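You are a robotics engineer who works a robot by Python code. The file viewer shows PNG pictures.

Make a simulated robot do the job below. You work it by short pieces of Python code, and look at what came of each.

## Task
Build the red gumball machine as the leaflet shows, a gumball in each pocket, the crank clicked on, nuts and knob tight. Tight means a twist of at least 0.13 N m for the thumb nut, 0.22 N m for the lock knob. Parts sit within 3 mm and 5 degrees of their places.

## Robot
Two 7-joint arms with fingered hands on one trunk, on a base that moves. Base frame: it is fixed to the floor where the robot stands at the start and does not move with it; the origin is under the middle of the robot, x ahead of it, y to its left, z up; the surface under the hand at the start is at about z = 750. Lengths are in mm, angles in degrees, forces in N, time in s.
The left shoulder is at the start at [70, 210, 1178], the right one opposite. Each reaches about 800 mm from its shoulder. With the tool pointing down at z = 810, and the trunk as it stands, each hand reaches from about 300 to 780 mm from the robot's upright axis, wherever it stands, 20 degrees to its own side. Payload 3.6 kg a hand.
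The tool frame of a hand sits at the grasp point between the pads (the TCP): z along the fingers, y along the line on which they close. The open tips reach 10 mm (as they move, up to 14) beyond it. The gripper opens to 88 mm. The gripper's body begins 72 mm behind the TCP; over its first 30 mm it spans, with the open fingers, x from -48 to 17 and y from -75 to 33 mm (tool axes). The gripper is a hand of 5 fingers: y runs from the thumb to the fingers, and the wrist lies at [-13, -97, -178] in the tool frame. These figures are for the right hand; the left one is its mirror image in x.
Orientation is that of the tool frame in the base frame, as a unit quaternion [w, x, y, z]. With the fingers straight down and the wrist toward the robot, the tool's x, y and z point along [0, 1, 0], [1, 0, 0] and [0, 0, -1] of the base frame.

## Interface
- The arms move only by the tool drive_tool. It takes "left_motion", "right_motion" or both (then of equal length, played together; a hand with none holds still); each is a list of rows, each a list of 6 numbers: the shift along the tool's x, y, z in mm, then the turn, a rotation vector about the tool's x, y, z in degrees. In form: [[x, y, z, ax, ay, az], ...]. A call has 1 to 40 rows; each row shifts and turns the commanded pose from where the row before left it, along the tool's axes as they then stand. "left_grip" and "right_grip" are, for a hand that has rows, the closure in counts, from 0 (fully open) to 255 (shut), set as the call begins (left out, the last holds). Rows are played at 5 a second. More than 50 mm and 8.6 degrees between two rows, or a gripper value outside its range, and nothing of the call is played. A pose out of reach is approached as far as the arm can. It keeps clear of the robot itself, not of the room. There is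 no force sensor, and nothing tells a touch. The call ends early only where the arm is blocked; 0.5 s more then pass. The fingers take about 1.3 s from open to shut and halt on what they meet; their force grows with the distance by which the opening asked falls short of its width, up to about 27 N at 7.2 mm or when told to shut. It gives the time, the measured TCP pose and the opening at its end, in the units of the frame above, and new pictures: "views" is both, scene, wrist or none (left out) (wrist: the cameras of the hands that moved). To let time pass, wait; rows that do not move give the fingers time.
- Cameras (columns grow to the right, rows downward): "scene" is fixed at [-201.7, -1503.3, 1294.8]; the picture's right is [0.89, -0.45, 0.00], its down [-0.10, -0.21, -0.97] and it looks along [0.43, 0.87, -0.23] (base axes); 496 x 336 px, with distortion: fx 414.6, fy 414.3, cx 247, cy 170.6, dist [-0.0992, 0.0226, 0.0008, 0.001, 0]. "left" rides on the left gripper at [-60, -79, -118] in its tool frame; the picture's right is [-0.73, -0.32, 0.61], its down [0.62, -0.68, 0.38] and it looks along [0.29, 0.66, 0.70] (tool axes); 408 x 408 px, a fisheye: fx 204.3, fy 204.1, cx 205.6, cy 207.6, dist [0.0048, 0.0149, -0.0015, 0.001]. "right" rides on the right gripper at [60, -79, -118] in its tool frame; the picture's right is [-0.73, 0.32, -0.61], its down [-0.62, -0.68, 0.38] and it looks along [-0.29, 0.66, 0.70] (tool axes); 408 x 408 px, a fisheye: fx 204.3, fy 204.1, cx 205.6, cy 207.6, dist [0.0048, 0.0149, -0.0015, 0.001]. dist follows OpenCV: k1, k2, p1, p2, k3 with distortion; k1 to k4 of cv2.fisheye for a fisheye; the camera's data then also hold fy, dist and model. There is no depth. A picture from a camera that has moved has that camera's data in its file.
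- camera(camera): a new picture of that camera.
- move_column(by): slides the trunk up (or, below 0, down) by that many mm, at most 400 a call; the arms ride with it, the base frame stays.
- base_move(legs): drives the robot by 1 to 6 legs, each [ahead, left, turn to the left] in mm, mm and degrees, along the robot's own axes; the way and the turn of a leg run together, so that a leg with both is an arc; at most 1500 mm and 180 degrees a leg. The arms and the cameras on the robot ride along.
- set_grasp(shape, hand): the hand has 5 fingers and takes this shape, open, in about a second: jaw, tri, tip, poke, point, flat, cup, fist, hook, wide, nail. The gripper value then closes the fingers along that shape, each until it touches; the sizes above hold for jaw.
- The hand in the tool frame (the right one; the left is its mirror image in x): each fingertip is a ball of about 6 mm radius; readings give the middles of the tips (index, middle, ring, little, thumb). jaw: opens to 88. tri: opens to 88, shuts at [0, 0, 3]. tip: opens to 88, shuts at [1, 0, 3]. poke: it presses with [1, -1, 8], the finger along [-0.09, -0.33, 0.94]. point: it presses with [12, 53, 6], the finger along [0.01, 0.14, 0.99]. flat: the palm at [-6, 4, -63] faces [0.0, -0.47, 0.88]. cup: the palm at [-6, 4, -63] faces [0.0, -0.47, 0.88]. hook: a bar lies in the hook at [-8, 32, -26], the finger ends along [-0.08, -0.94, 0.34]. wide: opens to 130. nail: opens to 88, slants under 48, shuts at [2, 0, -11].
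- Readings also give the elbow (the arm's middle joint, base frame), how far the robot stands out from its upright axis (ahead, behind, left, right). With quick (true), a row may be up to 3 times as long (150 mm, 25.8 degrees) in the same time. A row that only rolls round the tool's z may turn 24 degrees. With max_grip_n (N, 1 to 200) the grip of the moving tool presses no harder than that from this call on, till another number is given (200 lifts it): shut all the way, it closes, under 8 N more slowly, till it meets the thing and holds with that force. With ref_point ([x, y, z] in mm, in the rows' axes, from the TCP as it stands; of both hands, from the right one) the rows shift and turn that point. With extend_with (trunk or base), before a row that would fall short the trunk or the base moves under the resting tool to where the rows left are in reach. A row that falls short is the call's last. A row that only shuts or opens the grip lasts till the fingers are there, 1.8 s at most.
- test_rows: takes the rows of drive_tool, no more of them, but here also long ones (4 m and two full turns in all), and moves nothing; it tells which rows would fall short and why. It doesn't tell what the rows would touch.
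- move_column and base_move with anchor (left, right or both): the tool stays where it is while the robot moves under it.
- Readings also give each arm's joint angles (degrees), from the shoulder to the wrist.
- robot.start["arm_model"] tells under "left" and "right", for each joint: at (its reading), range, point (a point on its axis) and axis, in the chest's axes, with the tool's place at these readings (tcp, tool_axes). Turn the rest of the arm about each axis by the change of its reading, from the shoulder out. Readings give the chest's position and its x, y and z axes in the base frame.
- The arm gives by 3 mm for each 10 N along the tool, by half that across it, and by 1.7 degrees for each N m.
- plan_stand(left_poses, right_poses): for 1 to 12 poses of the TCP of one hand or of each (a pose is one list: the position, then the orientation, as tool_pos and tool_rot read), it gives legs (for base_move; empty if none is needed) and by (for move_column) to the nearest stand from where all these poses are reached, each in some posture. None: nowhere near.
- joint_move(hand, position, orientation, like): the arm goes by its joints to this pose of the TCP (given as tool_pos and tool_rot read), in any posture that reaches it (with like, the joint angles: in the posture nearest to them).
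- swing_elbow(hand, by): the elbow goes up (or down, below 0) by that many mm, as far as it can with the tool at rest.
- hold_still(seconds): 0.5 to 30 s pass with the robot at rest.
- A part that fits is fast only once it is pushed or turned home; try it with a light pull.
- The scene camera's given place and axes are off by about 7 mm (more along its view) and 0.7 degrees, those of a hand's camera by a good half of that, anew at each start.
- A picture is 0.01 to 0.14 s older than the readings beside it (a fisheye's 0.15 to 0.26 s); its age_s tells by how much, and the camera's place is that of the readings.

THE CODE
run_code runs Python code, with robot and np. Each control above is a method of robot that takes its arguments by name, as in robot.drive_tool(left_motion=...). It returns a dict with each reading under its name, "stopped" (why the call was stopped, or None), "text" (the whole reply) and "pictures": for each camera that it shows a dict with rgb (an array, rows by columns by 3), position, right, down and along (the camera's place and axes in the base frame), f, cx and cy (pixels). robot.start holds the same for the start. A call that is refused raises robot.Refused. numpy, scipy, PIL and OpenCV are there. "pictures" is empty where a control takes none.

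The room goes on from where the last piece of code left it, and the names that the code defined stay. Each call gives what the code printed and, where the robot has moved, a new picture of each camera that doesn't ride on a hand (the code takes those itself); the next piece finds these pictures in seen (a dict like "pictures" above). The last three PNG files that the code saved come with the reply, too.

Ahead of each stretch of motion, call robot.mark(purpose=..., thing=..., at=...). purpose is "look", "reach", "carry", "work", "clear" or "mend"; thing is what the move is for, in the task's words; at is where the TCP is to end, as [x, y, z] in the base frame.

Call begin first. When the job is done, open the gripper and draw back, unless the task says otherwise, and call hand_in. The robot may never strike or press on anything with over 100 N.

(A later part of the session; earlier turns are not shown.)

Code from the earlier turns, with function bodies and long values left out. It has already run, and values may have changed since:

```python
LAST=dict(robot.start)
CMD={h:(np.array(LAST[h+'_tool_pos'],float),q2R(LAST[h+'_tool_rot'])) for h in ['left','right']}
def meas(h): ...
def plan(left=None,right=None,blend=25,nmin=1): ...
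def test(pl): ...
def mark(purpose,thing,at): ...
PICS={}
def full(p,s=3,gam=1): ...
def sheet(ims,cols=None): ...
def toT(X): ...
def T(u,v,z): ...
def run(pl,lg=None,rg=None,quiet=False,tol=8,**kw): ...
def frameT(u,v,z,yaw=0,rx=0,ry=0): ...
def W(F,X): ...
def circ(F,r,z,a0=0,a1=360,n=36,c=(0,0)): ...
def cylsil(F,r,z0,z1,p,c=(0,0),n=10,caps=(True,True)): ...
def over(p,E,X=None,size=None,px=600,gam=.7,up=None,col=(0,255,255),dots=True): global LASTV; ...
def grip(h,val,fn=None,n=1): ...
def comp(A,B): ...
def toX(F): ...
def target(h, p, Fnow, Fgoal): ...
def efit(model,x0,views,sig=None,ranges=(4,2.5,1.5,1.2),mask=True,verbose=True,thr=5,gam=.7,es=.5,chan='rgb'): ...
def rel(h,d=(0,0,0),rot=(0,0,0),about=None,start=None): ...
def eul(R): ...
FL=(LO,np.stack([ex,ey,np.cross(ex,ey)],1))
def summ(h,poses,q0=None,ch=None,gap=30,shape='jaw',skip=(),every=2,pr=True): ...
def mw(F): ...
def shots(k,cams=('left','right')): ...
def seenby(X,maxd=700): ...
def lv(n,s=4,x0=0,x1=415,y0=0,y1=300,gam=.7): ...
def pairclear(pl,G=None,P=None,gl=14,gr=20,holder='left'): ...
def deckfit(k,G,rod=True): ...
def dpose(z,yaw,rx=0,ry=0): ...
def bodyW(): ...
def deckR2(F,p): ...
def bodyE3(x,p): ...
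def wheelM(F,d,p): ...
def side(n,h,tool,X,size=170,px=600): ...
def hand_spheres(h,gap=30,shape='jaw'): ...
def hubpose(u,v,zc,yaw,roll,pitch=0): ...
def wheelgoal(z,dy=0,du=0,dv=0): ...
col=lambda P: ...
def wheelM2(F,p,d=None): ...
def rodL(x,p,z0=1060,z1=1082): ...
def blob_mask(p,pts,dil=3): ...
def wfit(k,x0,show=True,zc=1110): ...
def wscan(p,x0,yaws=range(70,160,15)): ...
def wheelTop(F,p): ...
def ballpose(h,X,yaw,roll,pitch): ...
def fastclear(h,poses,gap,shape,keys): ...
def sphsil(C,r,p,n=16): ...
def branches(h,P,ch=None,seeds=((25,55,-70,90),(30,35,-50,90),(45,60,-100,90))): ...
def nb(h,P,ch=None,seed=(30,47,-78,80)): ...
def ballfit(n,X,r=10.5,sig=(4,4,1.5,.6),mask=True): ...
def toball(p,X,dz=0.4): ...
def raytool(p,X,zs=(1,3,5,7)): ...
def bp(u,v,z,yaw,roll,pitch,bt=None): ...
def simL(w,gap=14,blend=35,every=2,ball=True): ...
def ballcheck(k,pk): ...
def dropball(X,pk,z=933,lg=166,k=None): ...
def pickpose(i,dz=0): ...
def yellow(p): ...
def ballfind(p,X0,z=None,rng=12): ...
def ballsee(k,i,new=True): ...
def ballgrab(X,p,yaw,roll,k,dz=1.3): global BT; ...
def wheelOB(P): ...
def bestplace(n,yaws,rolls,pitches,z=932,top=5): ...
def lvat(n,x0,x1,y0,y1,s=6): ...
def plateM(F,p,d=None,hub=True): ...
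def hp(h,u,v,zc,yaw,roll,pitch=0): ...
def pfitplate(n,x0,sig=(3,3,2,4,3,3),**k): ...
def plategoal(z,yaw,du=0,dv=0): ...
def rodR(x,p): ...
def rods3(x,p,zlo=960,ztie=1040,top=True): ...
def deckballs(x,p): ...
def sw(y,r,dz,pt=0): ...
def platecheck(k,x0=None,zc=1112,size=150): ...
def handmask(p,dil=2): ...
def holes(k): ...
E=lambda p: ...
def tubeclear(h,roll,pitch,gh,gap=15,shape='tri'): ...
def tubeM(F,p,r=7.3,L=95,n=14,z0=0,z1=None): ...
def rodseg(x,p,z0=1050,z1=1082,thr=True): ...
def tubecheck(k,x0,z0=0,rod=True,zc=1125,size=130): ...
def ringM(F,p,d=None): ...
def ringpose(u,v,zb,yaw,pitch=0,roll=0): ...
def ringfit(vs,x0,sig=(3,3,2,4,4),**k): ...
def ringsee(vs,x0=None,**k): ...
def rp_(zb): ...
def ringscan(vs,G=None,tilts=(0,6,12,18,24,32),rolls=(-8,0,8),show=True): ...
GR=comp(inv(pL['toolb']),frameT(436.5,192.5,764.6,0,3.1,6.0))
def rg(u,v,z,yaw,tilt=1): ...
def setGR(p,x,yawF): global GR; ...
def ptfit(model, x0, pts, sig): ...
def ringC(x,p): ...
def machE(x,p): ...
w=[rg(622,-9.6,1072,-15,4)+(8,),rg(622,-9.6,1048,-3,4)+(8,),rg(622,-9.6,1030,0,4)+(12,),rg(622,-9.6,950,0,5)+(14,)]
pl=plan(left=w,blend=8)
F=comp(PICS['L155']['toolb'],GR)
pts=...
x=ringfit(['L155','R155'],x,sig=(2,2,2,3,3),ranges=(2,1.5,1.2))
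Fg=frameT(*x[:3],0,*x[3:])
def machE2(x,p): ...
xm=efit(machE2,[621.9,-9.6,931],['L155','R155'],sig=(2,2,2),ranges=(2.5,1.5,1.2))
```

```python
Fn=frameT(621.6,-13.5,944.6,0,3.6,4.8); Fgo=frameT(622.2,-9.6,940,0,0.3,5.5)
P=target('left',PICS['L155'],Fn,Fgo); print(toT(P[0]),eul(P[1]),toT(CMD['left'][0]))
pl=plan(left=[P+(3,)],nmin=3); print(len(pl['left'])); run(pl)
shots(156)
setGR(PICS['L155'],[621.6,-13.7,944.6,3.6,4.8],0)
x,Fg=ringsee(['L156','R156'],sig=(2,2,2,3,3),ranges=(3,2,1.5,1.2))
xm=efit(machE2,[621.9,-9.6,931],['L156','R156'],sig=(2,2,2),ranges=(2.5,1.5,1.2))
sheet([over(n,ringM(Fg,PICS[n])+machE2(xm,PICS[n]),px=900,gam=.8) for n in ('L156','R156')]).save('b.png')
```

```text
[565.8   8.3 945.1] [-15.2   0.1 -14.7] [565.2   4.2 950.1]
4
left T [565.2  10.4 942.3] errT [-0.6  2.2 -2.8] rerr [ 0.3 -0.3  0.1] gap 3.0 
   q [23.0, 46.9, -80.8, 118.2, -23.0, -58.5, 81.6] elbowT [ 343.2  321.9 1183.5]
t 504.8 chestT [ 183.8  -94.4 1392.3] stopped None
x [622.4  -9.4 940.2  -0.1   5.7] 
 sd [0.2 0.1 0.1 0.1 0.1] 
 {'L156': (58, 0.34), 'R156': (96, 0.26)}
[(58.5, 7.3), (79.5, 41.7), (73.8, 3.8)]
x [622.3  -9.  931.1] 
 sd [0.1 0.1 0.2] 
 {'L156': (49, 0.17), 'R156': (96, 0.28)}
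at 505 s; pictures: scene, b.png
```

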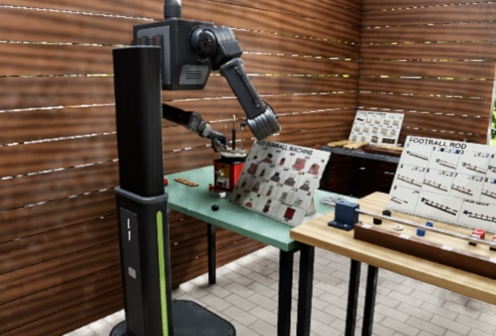

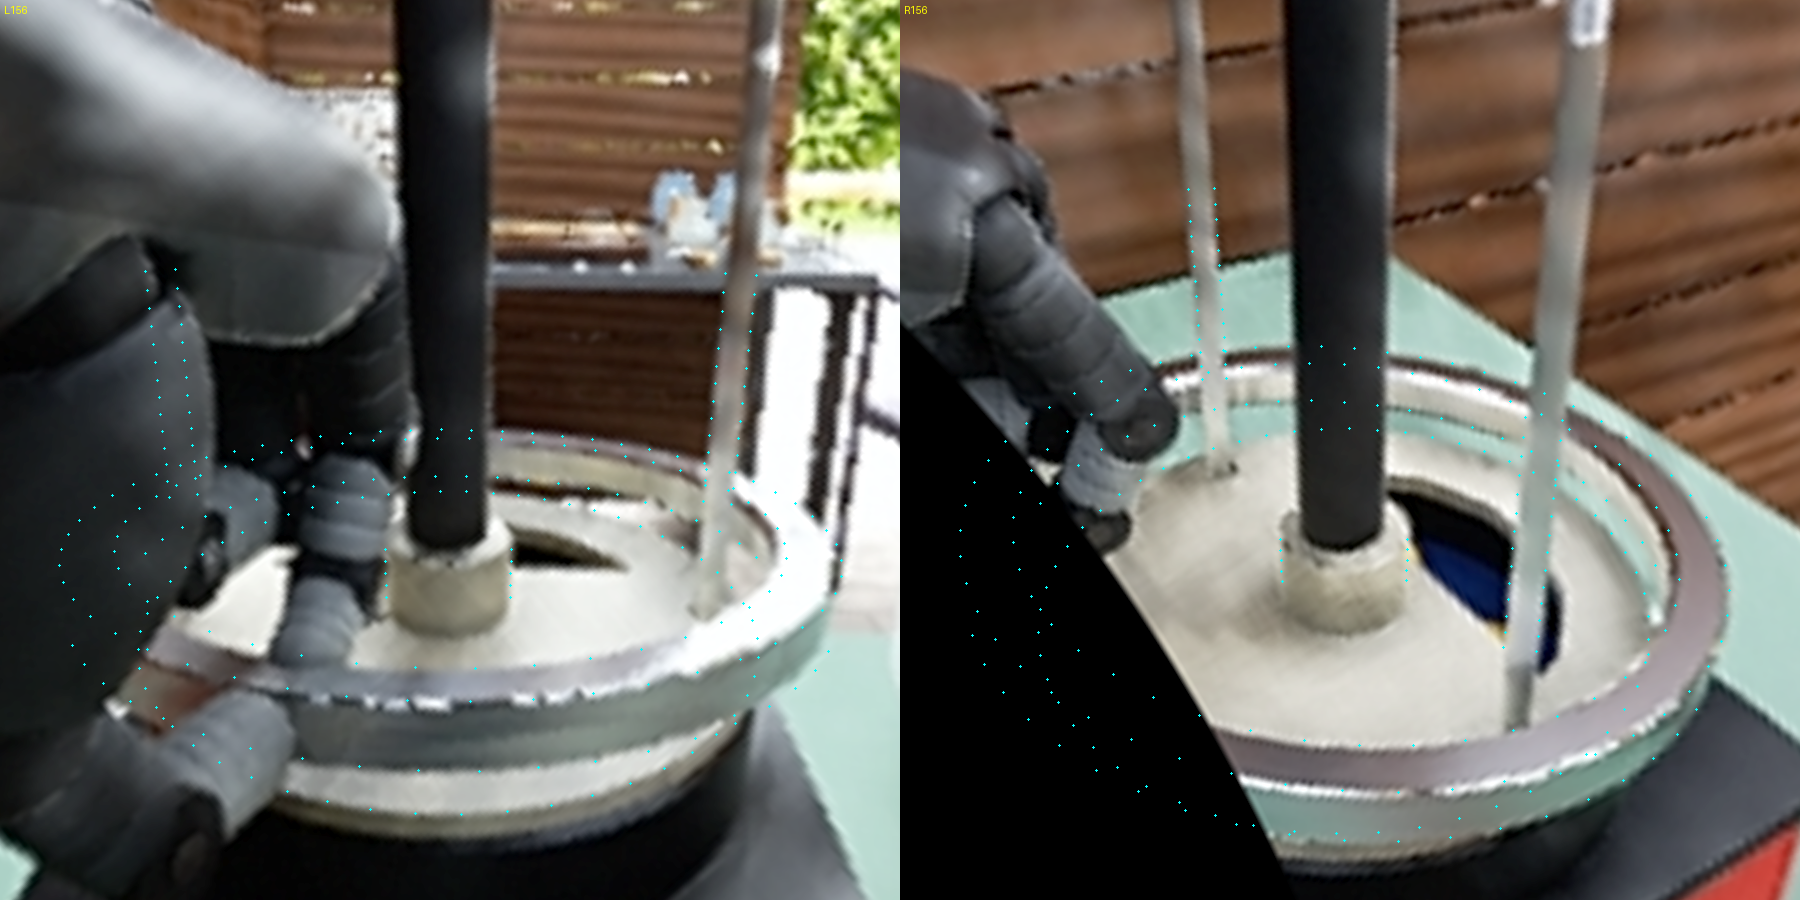

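```python
P=rel('left',(0.3,0.2,-13.5)); pl=plan(left=[P+(4,)],nmin=3); print(len(pl['left'])); run(pl)
shots(157)
setGR(PICS['L156'],x,0)
x,Fg=ringsee(['L157','R157'],sig=(2,2,2,3,3),ranges=(3,2,1.5,1.2))
sheet([over(n,ringM(Fg,PICS[n]),px=900,gam=.8) for n in ('L157','R157')]).save('b.png')
```

```text
5
left T [565.8   9.9 930.1] errT [-0.4  1.4 -1.5] rerr [ 0.3 -0.2  0.1] gap 3.0 
   q [22.1, 45.9, -80.7, 115.4, -24.3, -56.7, 82.6] elbowT [ 343.9  314.9 1174.8]
t 506.5 chestT [ 183.9  -94.5 1392.3] stopped None
x [621.5  -9.5 927.5  -0.2   5.9] 
 sd [0.2 0.1 0.2 0.1 0.1] 
 {'L157': (55, 0.5), 'R157': (84, 0.27)}
[(58.3, 7.1), (79.4, 41.4), (73.4, 3.5)]
at 507 s; pictures: scene, b.png
```

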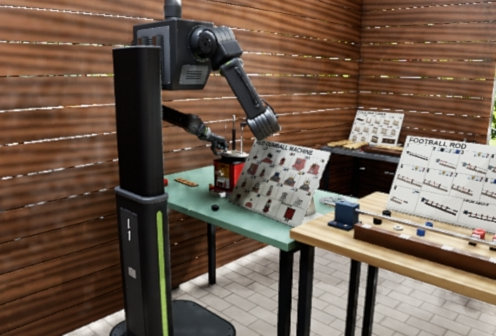

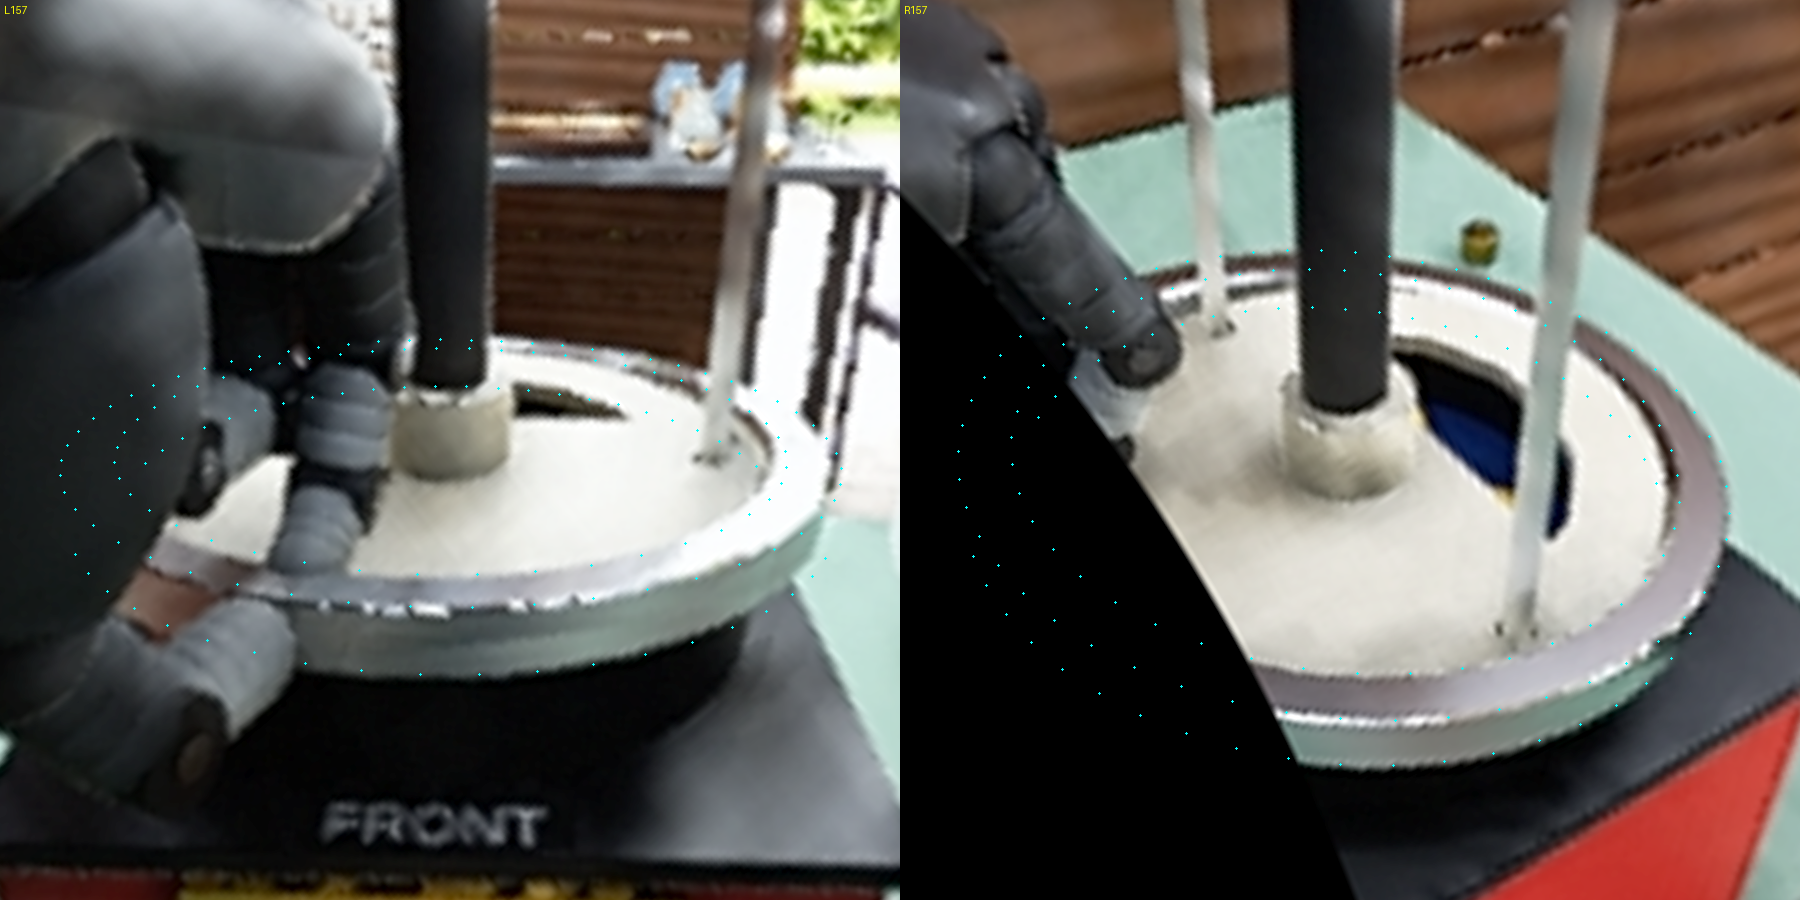

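```python
P=rel('left',(0,0,-2.2)); run(plan(left=[P+(3,)],nmin=1))
mark('clear','ring',CMD['left'][0])
grip('left',190)
shots(158)
Fd=frameT(622,-9.6,904)
sheet([over(n,ringM(Fd,PICS[n]),px=900,gam=.8,size=190) for n in ('L158','R158')]).save('b.png')
```

```text
left T [566.   10.  927.7] errT [-0.1  1.6 -1.7] rerr [ 0.3 -0.2  0.1] gap 3.0 
   q [21.9, 45.7, -80.7, 115.0, -24.6, -56.6, 82.7] elbowT [ 339.7  315.4 1176. ]
t 507.6 chestT [ 183.8  -94.5 1392.3] stopped None
left gap 23.1 [[-2.9, 18.2, -10.0], [8.2, -4.1, -40.3], [21.7, -5.6, -47.6], [29.7, -7.1, -53.1], [-2.7, -18.1, -10.9]] T [565.2   9.8 927. ] t 509.2 None
at 510 s; pictures: scene, b.png
```

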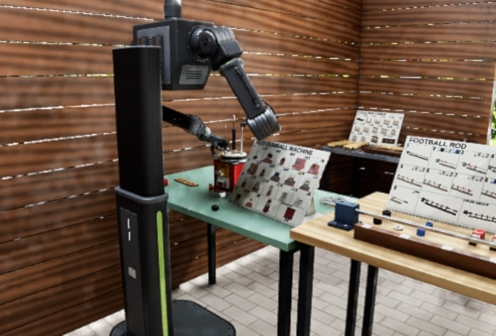

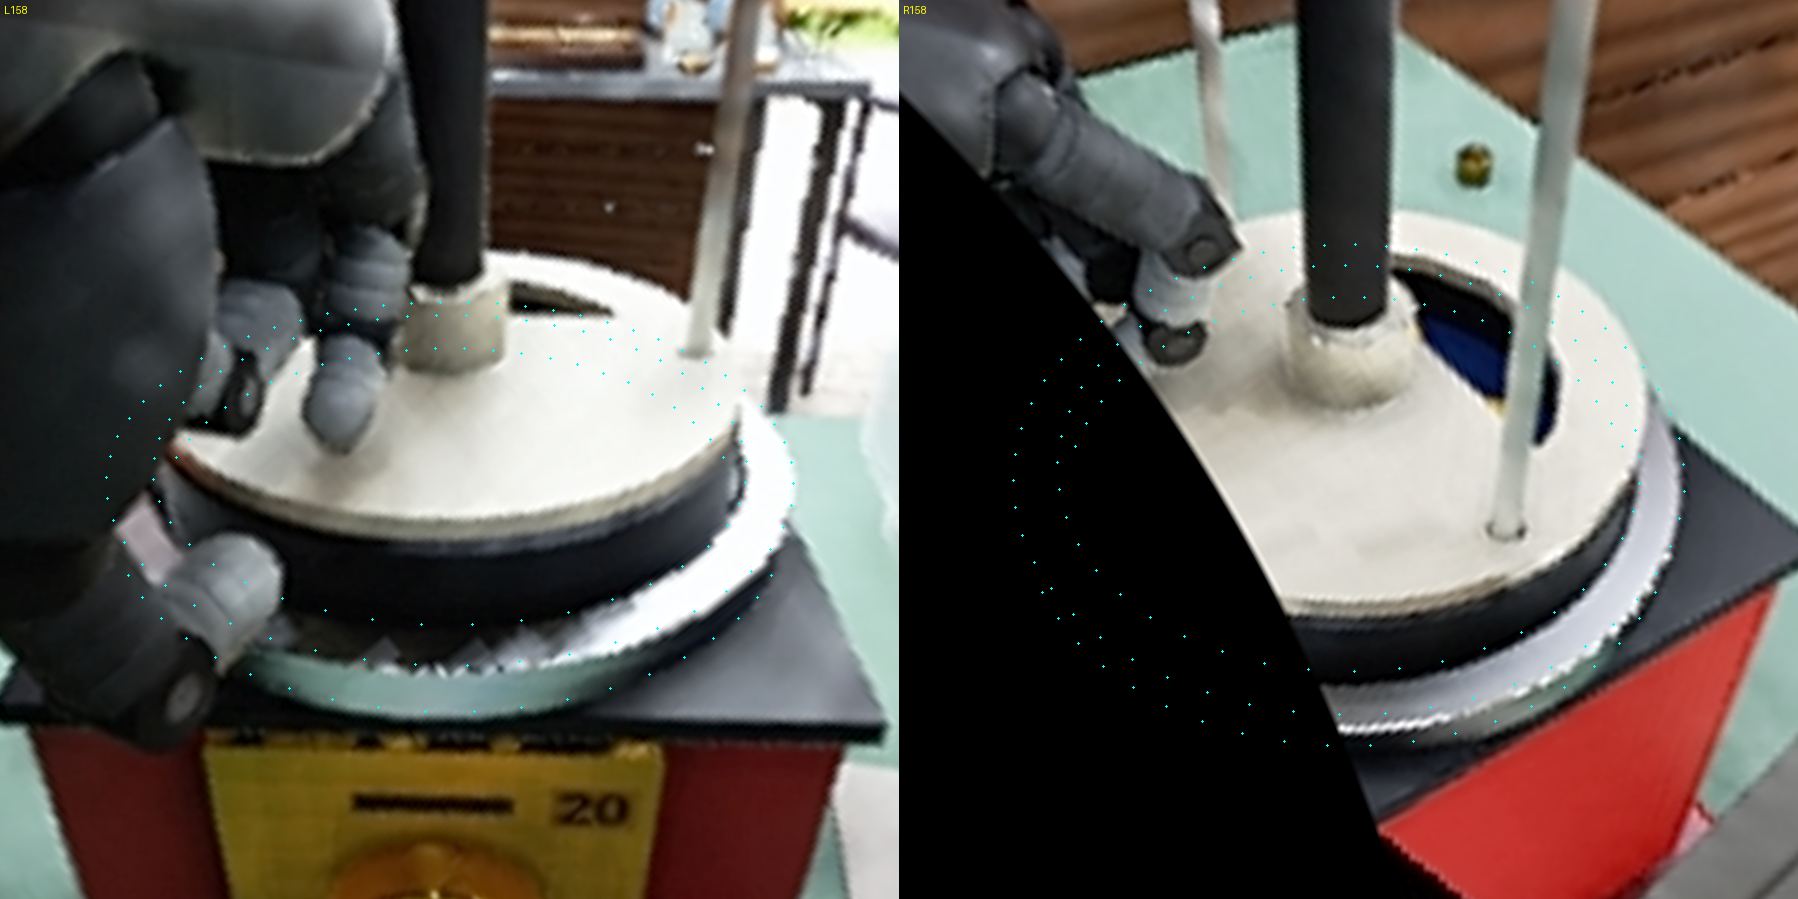

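```python
x=ringfit(['L158','R158'],[622,-9.6,903,0,0],sig=(2,2,3,3,3),ranges=(3,2,1.5,1.2))
print(seenby(T(809,-259.5,820),450))
```

```text
x [622.1  -9.6 902.2  -0.    0.4] 
 sd [0.2 0.1 0.2 0.2 0.2] 
 {'L158': (49, 0.37), 'R158': (67, 0.36)}
[(166, 'R18'), (267, 'R15'), (353, 'L11'), (353, 'L12'), (415, 'L115'), (420, 'L82'), (422, 'L26'), (423, 'L114'), (427, 'L81'), (433, 'L10'), (435, 'lf0'), (443, 'L25'), (445, 'R67'), (446, 'lf1')]
['R18', 'R15', 'L11', 'L12', 'L115', 'L82', 'L26', 'L114', 'L81', 'L10', 'lf0', 'L25', 'R67', 'lf1']
at 510 s; pictures: none, as the robot has not moved
```

```python
for xy in [(100,200),(200,250),(350,200),(60,260)]:
    seenby(W(FL,[xy[0],xy[1],0]),330)
sheet([full(PICS['R18'],2),full(PICS['R15'],2)],2).save('a.png')
sheet([full(PICS['L158'],2),full(PICS['R158'],2)],2).save('b.png')
```

```text
[(188, 'R31'), (188, 'lf0'), (229, 'R25'), (237, 'R67'), (284, 'L107'), (293, 'R23'), (296, 'L36'), (299, 'R1'), (300, 'L35'), (302, 'L38'), (322, 'R22')]
[(149, 'R67'), (184, 'R50'), (196, 'R54'), (201, 'R49'), (207, 'lf1'), (235, 'lf0')]
[(177, 'lf2'), (317, 'R25')]
[(223, 'lf0'), (248, 'L38'), (259, 'L36'), (266, 'L35'), (267, 'R25'), (271, 'R67'), (274, 'R23'), (276, 'L107'), (313, 'R22'), (326, 'L112')]
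at 510 s; pictures: a.png, b.png
```

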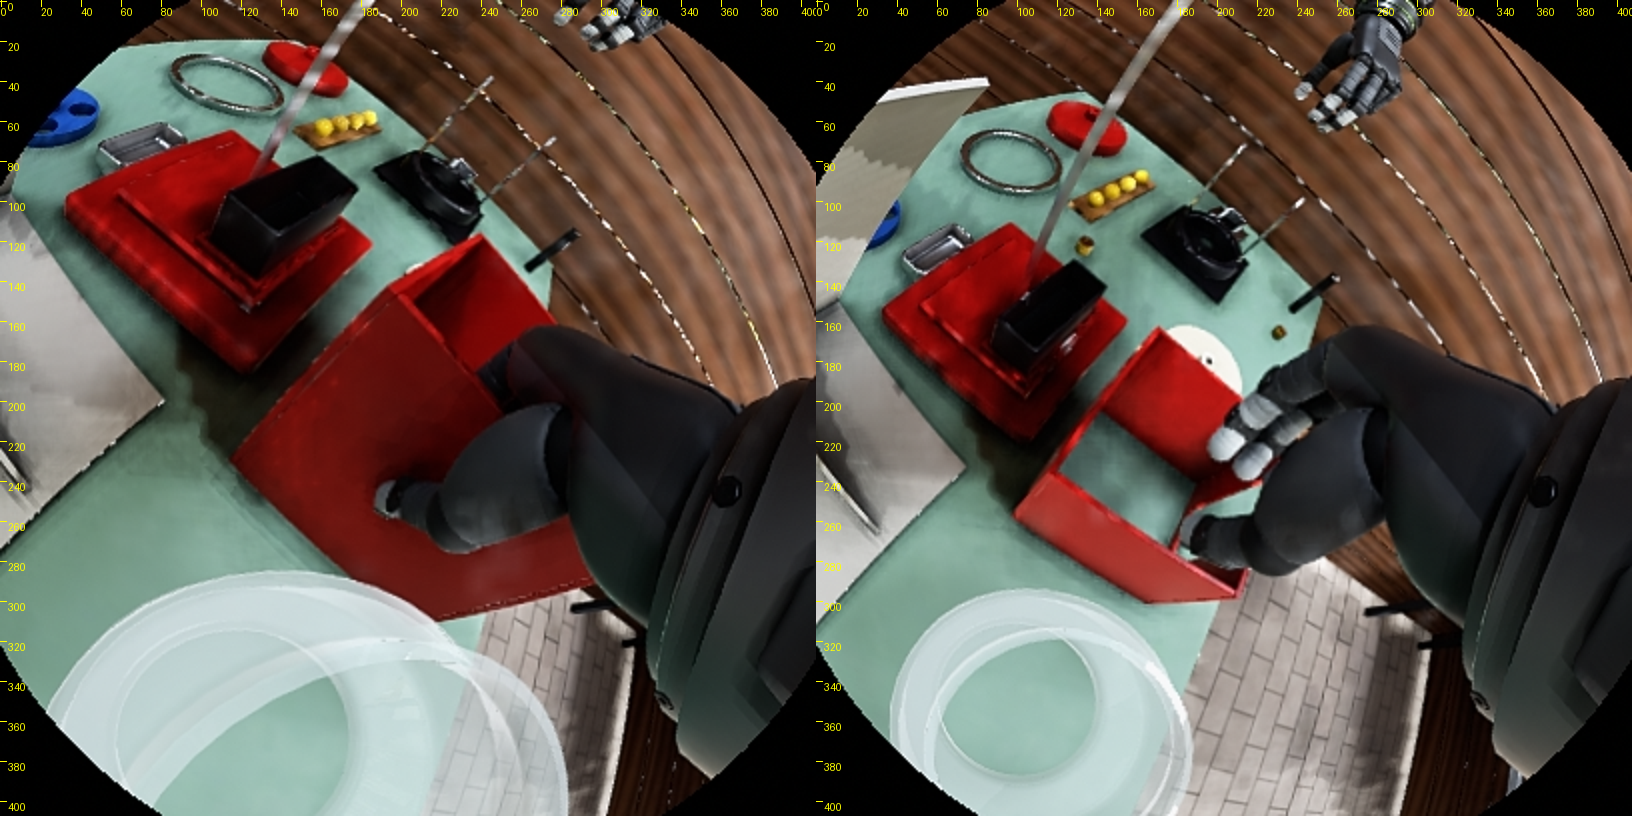

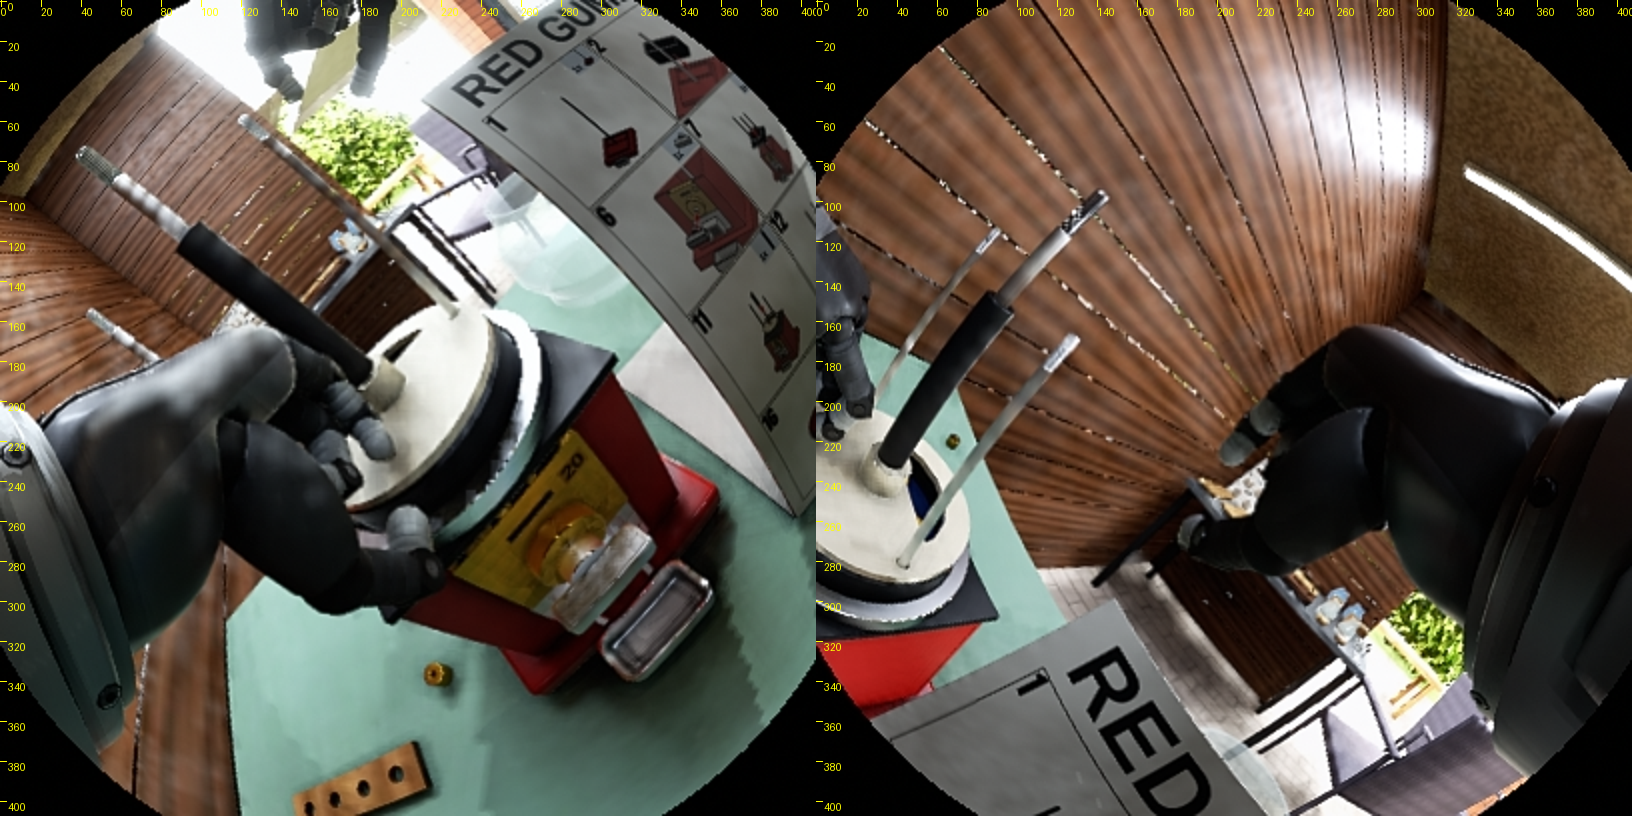

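```python
sheet([lv('lf1',7,160,415,150,235),lv('lf2',7,160,415,150,235)],1).save('a.png')
sheet([lv('lf0',8,0,200,150,300)],1).save('b.png')
sheet([lv('R67',8,80,300,150,300)],1).save('c.png')
```

```text
at 510 s; pictures: a.png, b.png, c.png
```

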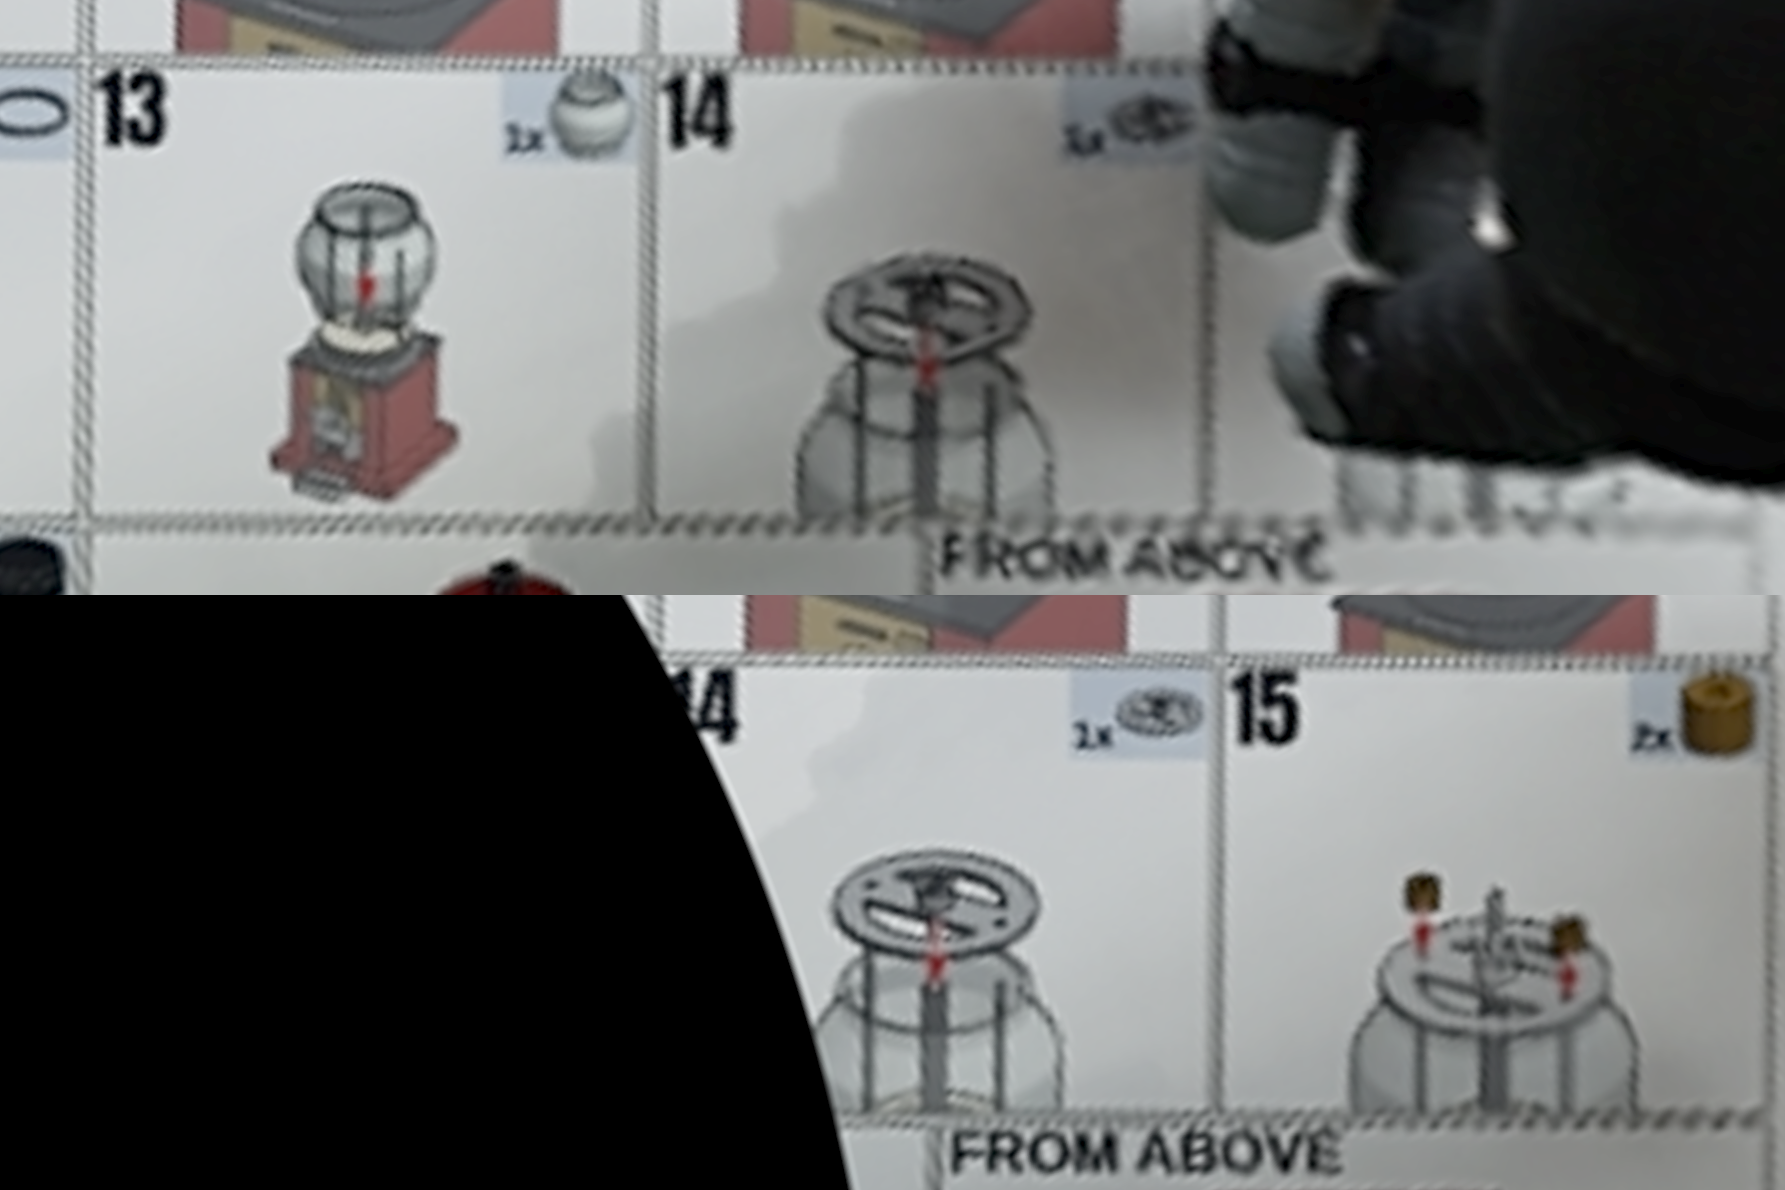

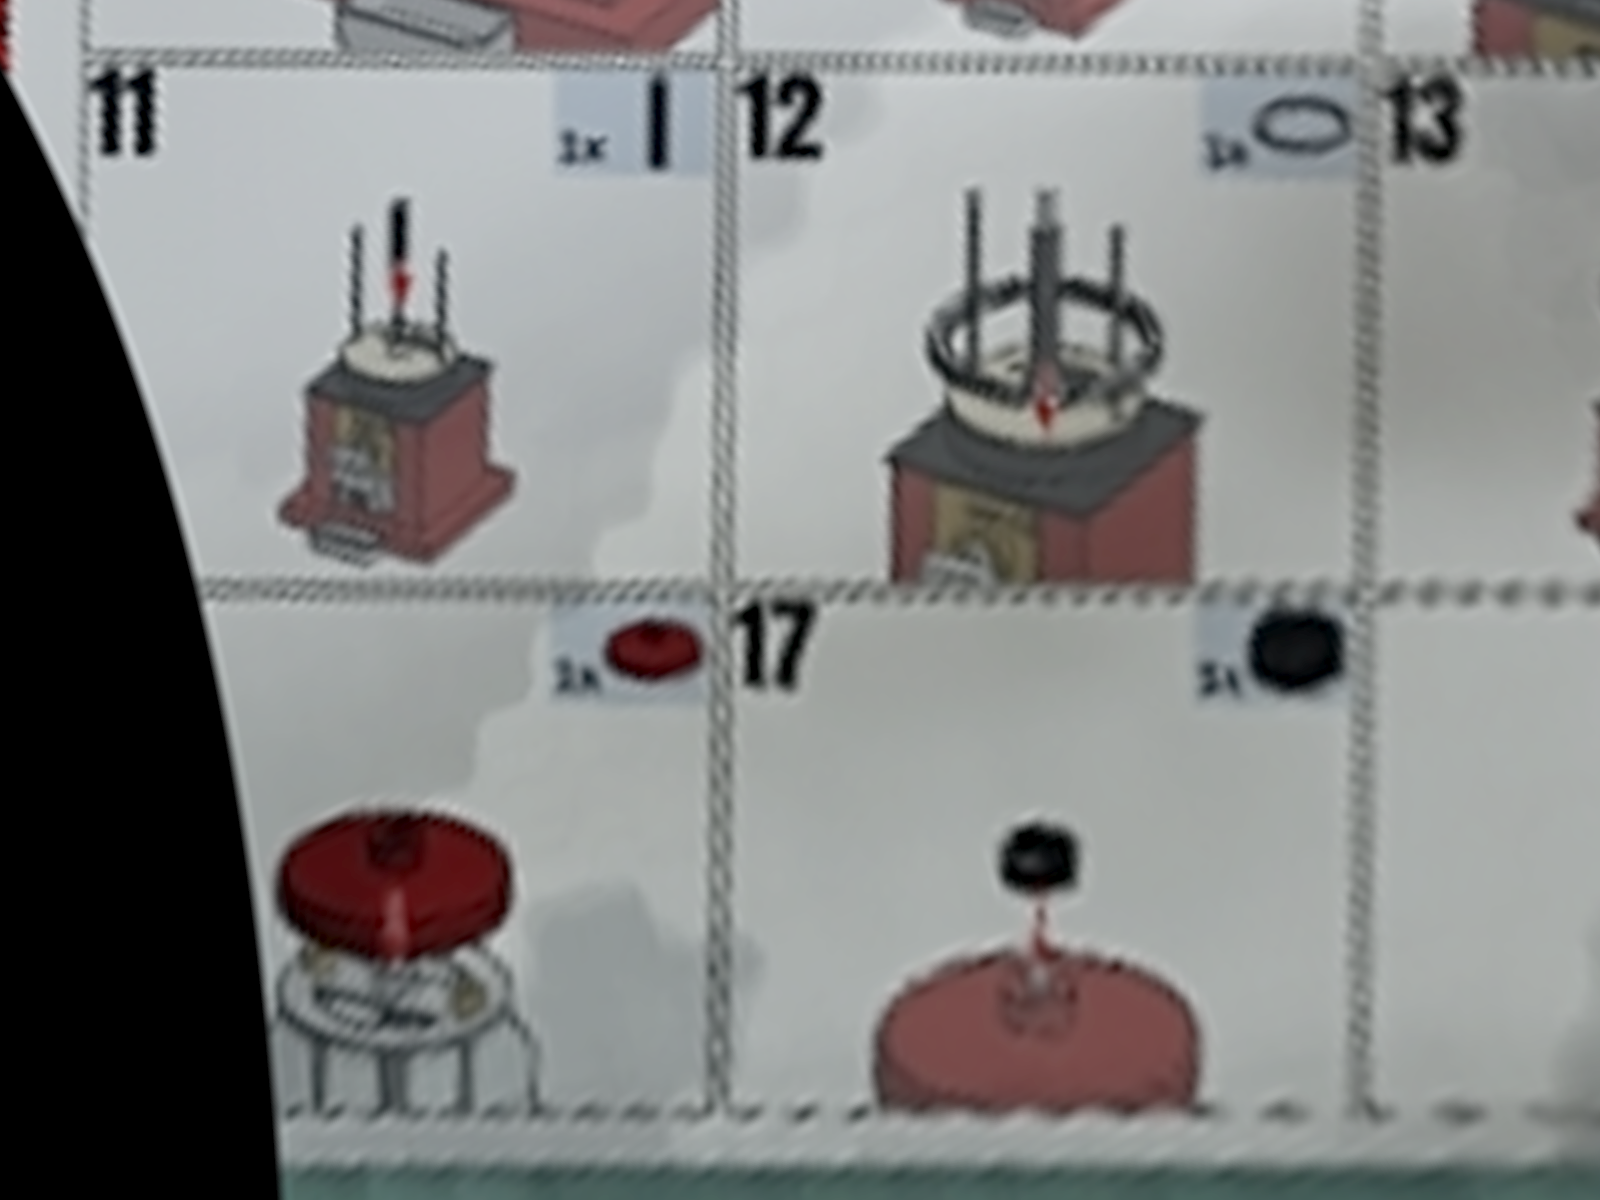

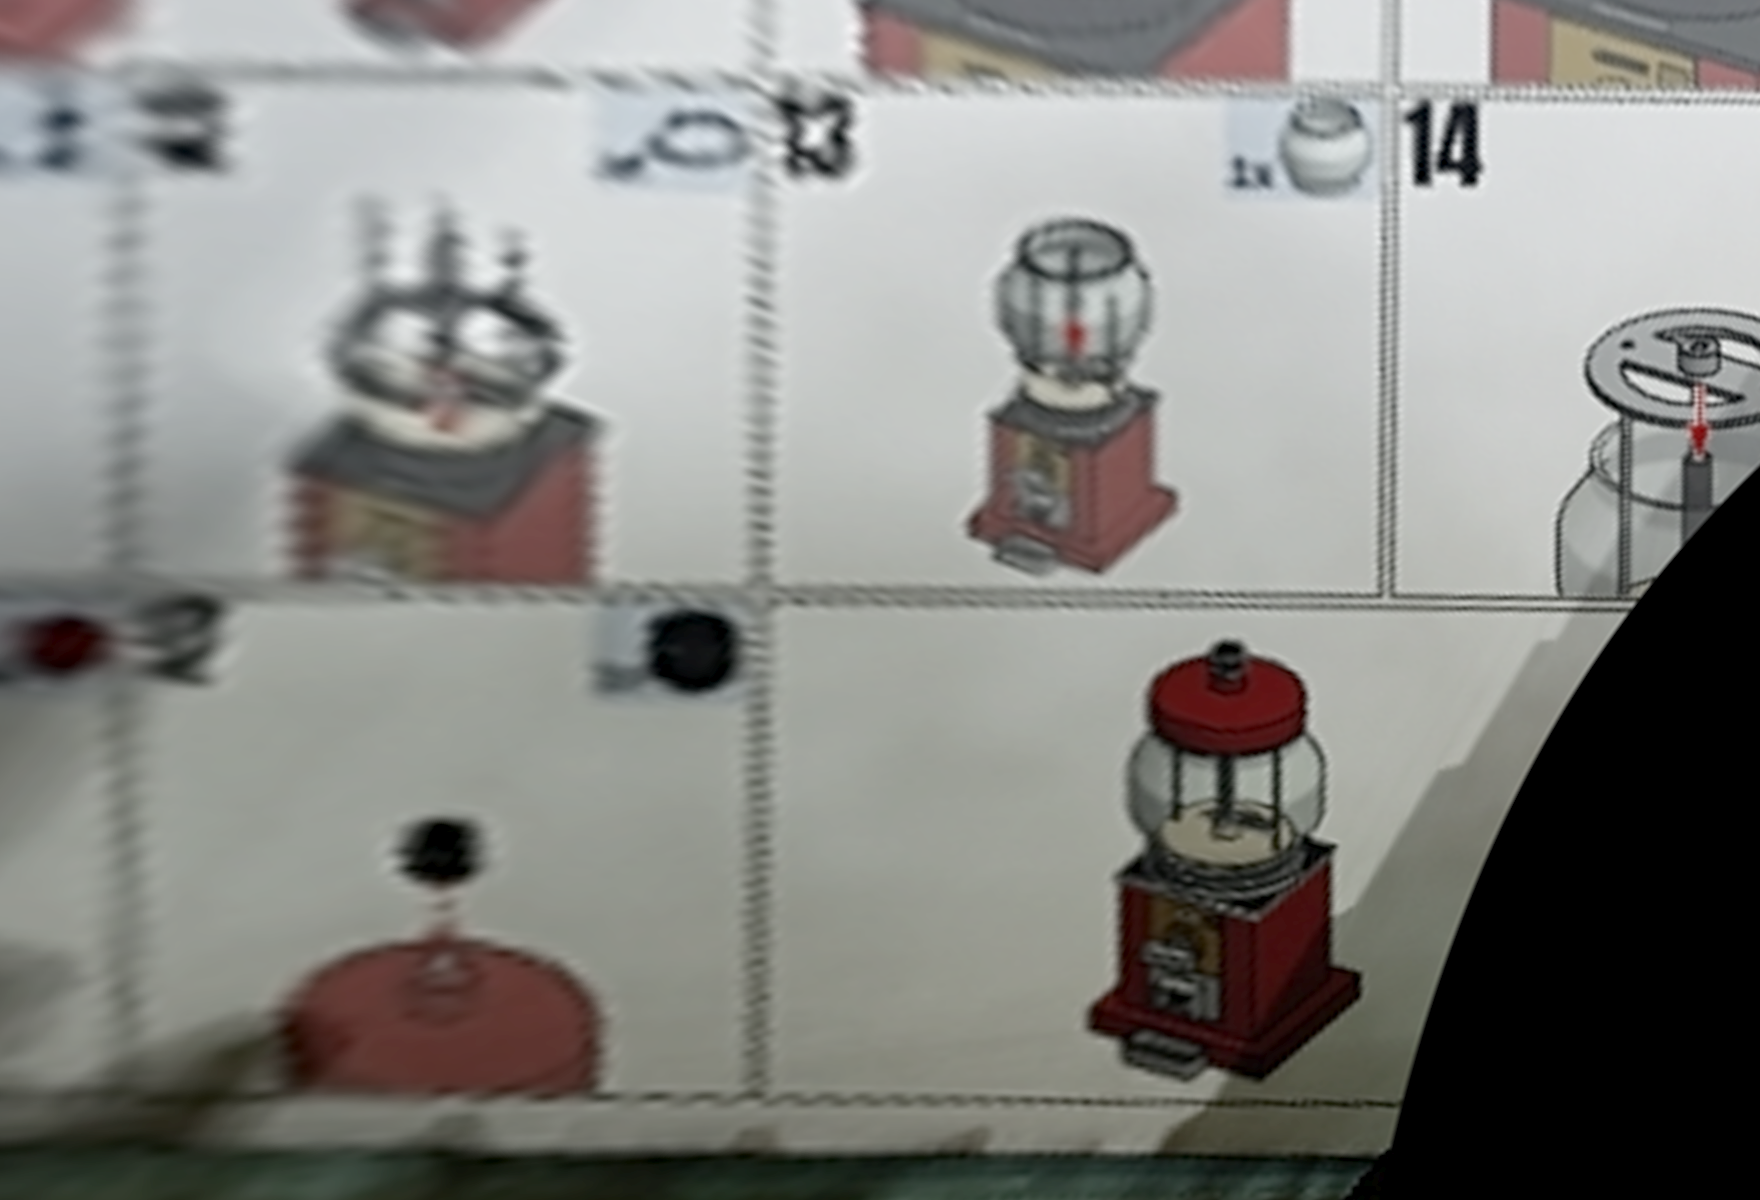

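```python
def globeE(x,p):
    F=frameT(x[0],x[1],751); return [circ(F,x[3],x[2]-751,n=72),circ(F,x[4],0,n=72)]
xg=[809,-259.5,884,62,59]
ims=[over(n,globeE(xg,PICS[n]),X=T(809,-259.5,820),size=230,px=620,gam=2.0) for n in ('R18','R15','L11','L115','L154','L26')]
sheet(ims,3).save('a.png')
print([ (n,toT(PICS[n]['position']).round()) for n in ('R18','R15','L11','L115','L154','L26')])
```

```text
[('R18', array([ 730., -223.,  962.])), ('R15', array([ 728., -220., 1071.])), ('L11', array([573., -26., 938.])), ('L115', array([711., 139., 880.])), ('L154', array([ 455.,   37., 1162.])), ('L26', array([451., -79., 952.]))]
at 510 s; pictures: a.png
```

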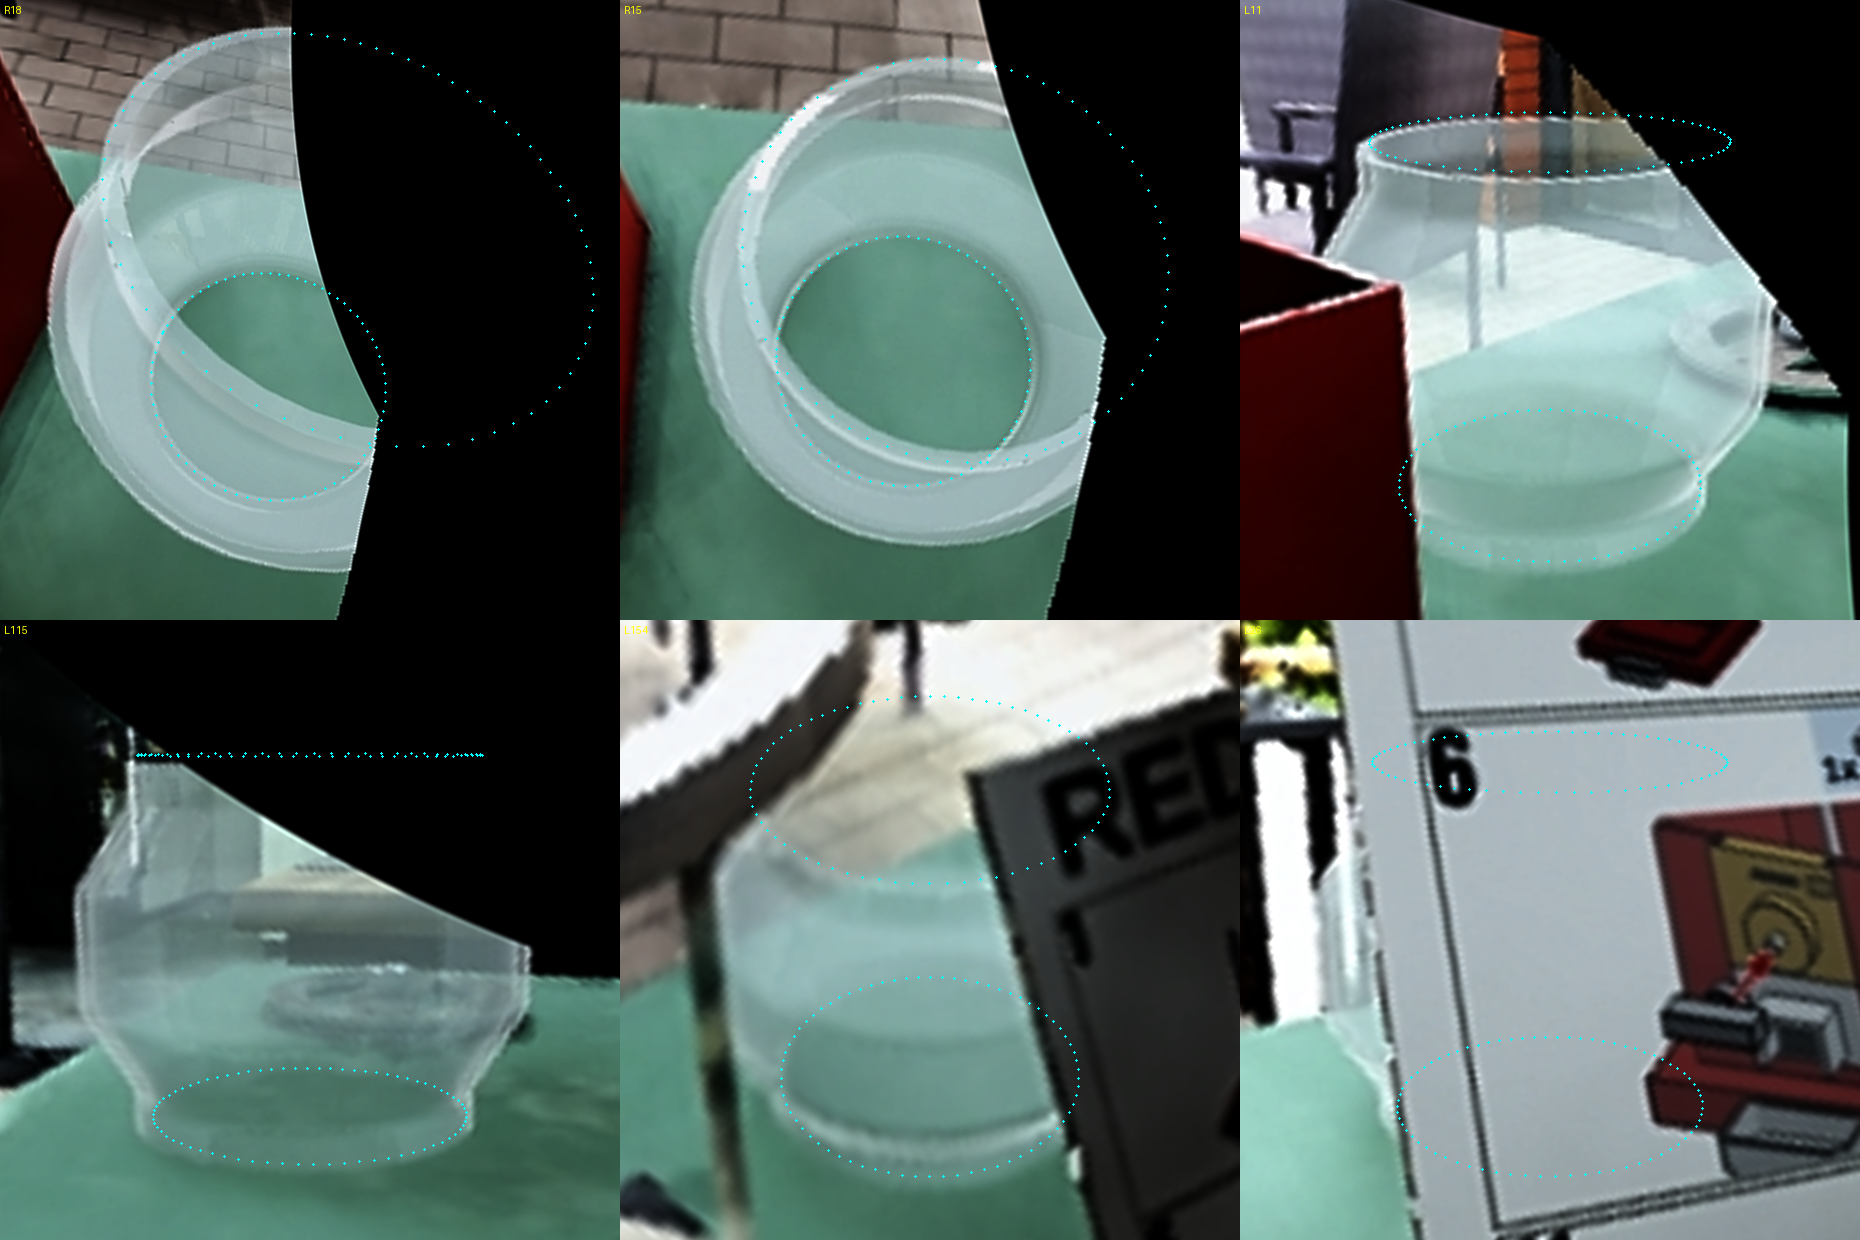

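```python
ims=[over(n,[],X=T(809,-259.5,870),size=190,px=930,gam=2.0) for n in ('R18','R15')]
sheet(ims,2).save('a.png')
ims=[over(n,[],X=T(809,-259.5,820),size=200,px=930,gam=1.3) for n in ('L11','L115')]
sheet(ims,2).save('b.png')
```

```text
at 510 s; pictures: a.png, b.png
```

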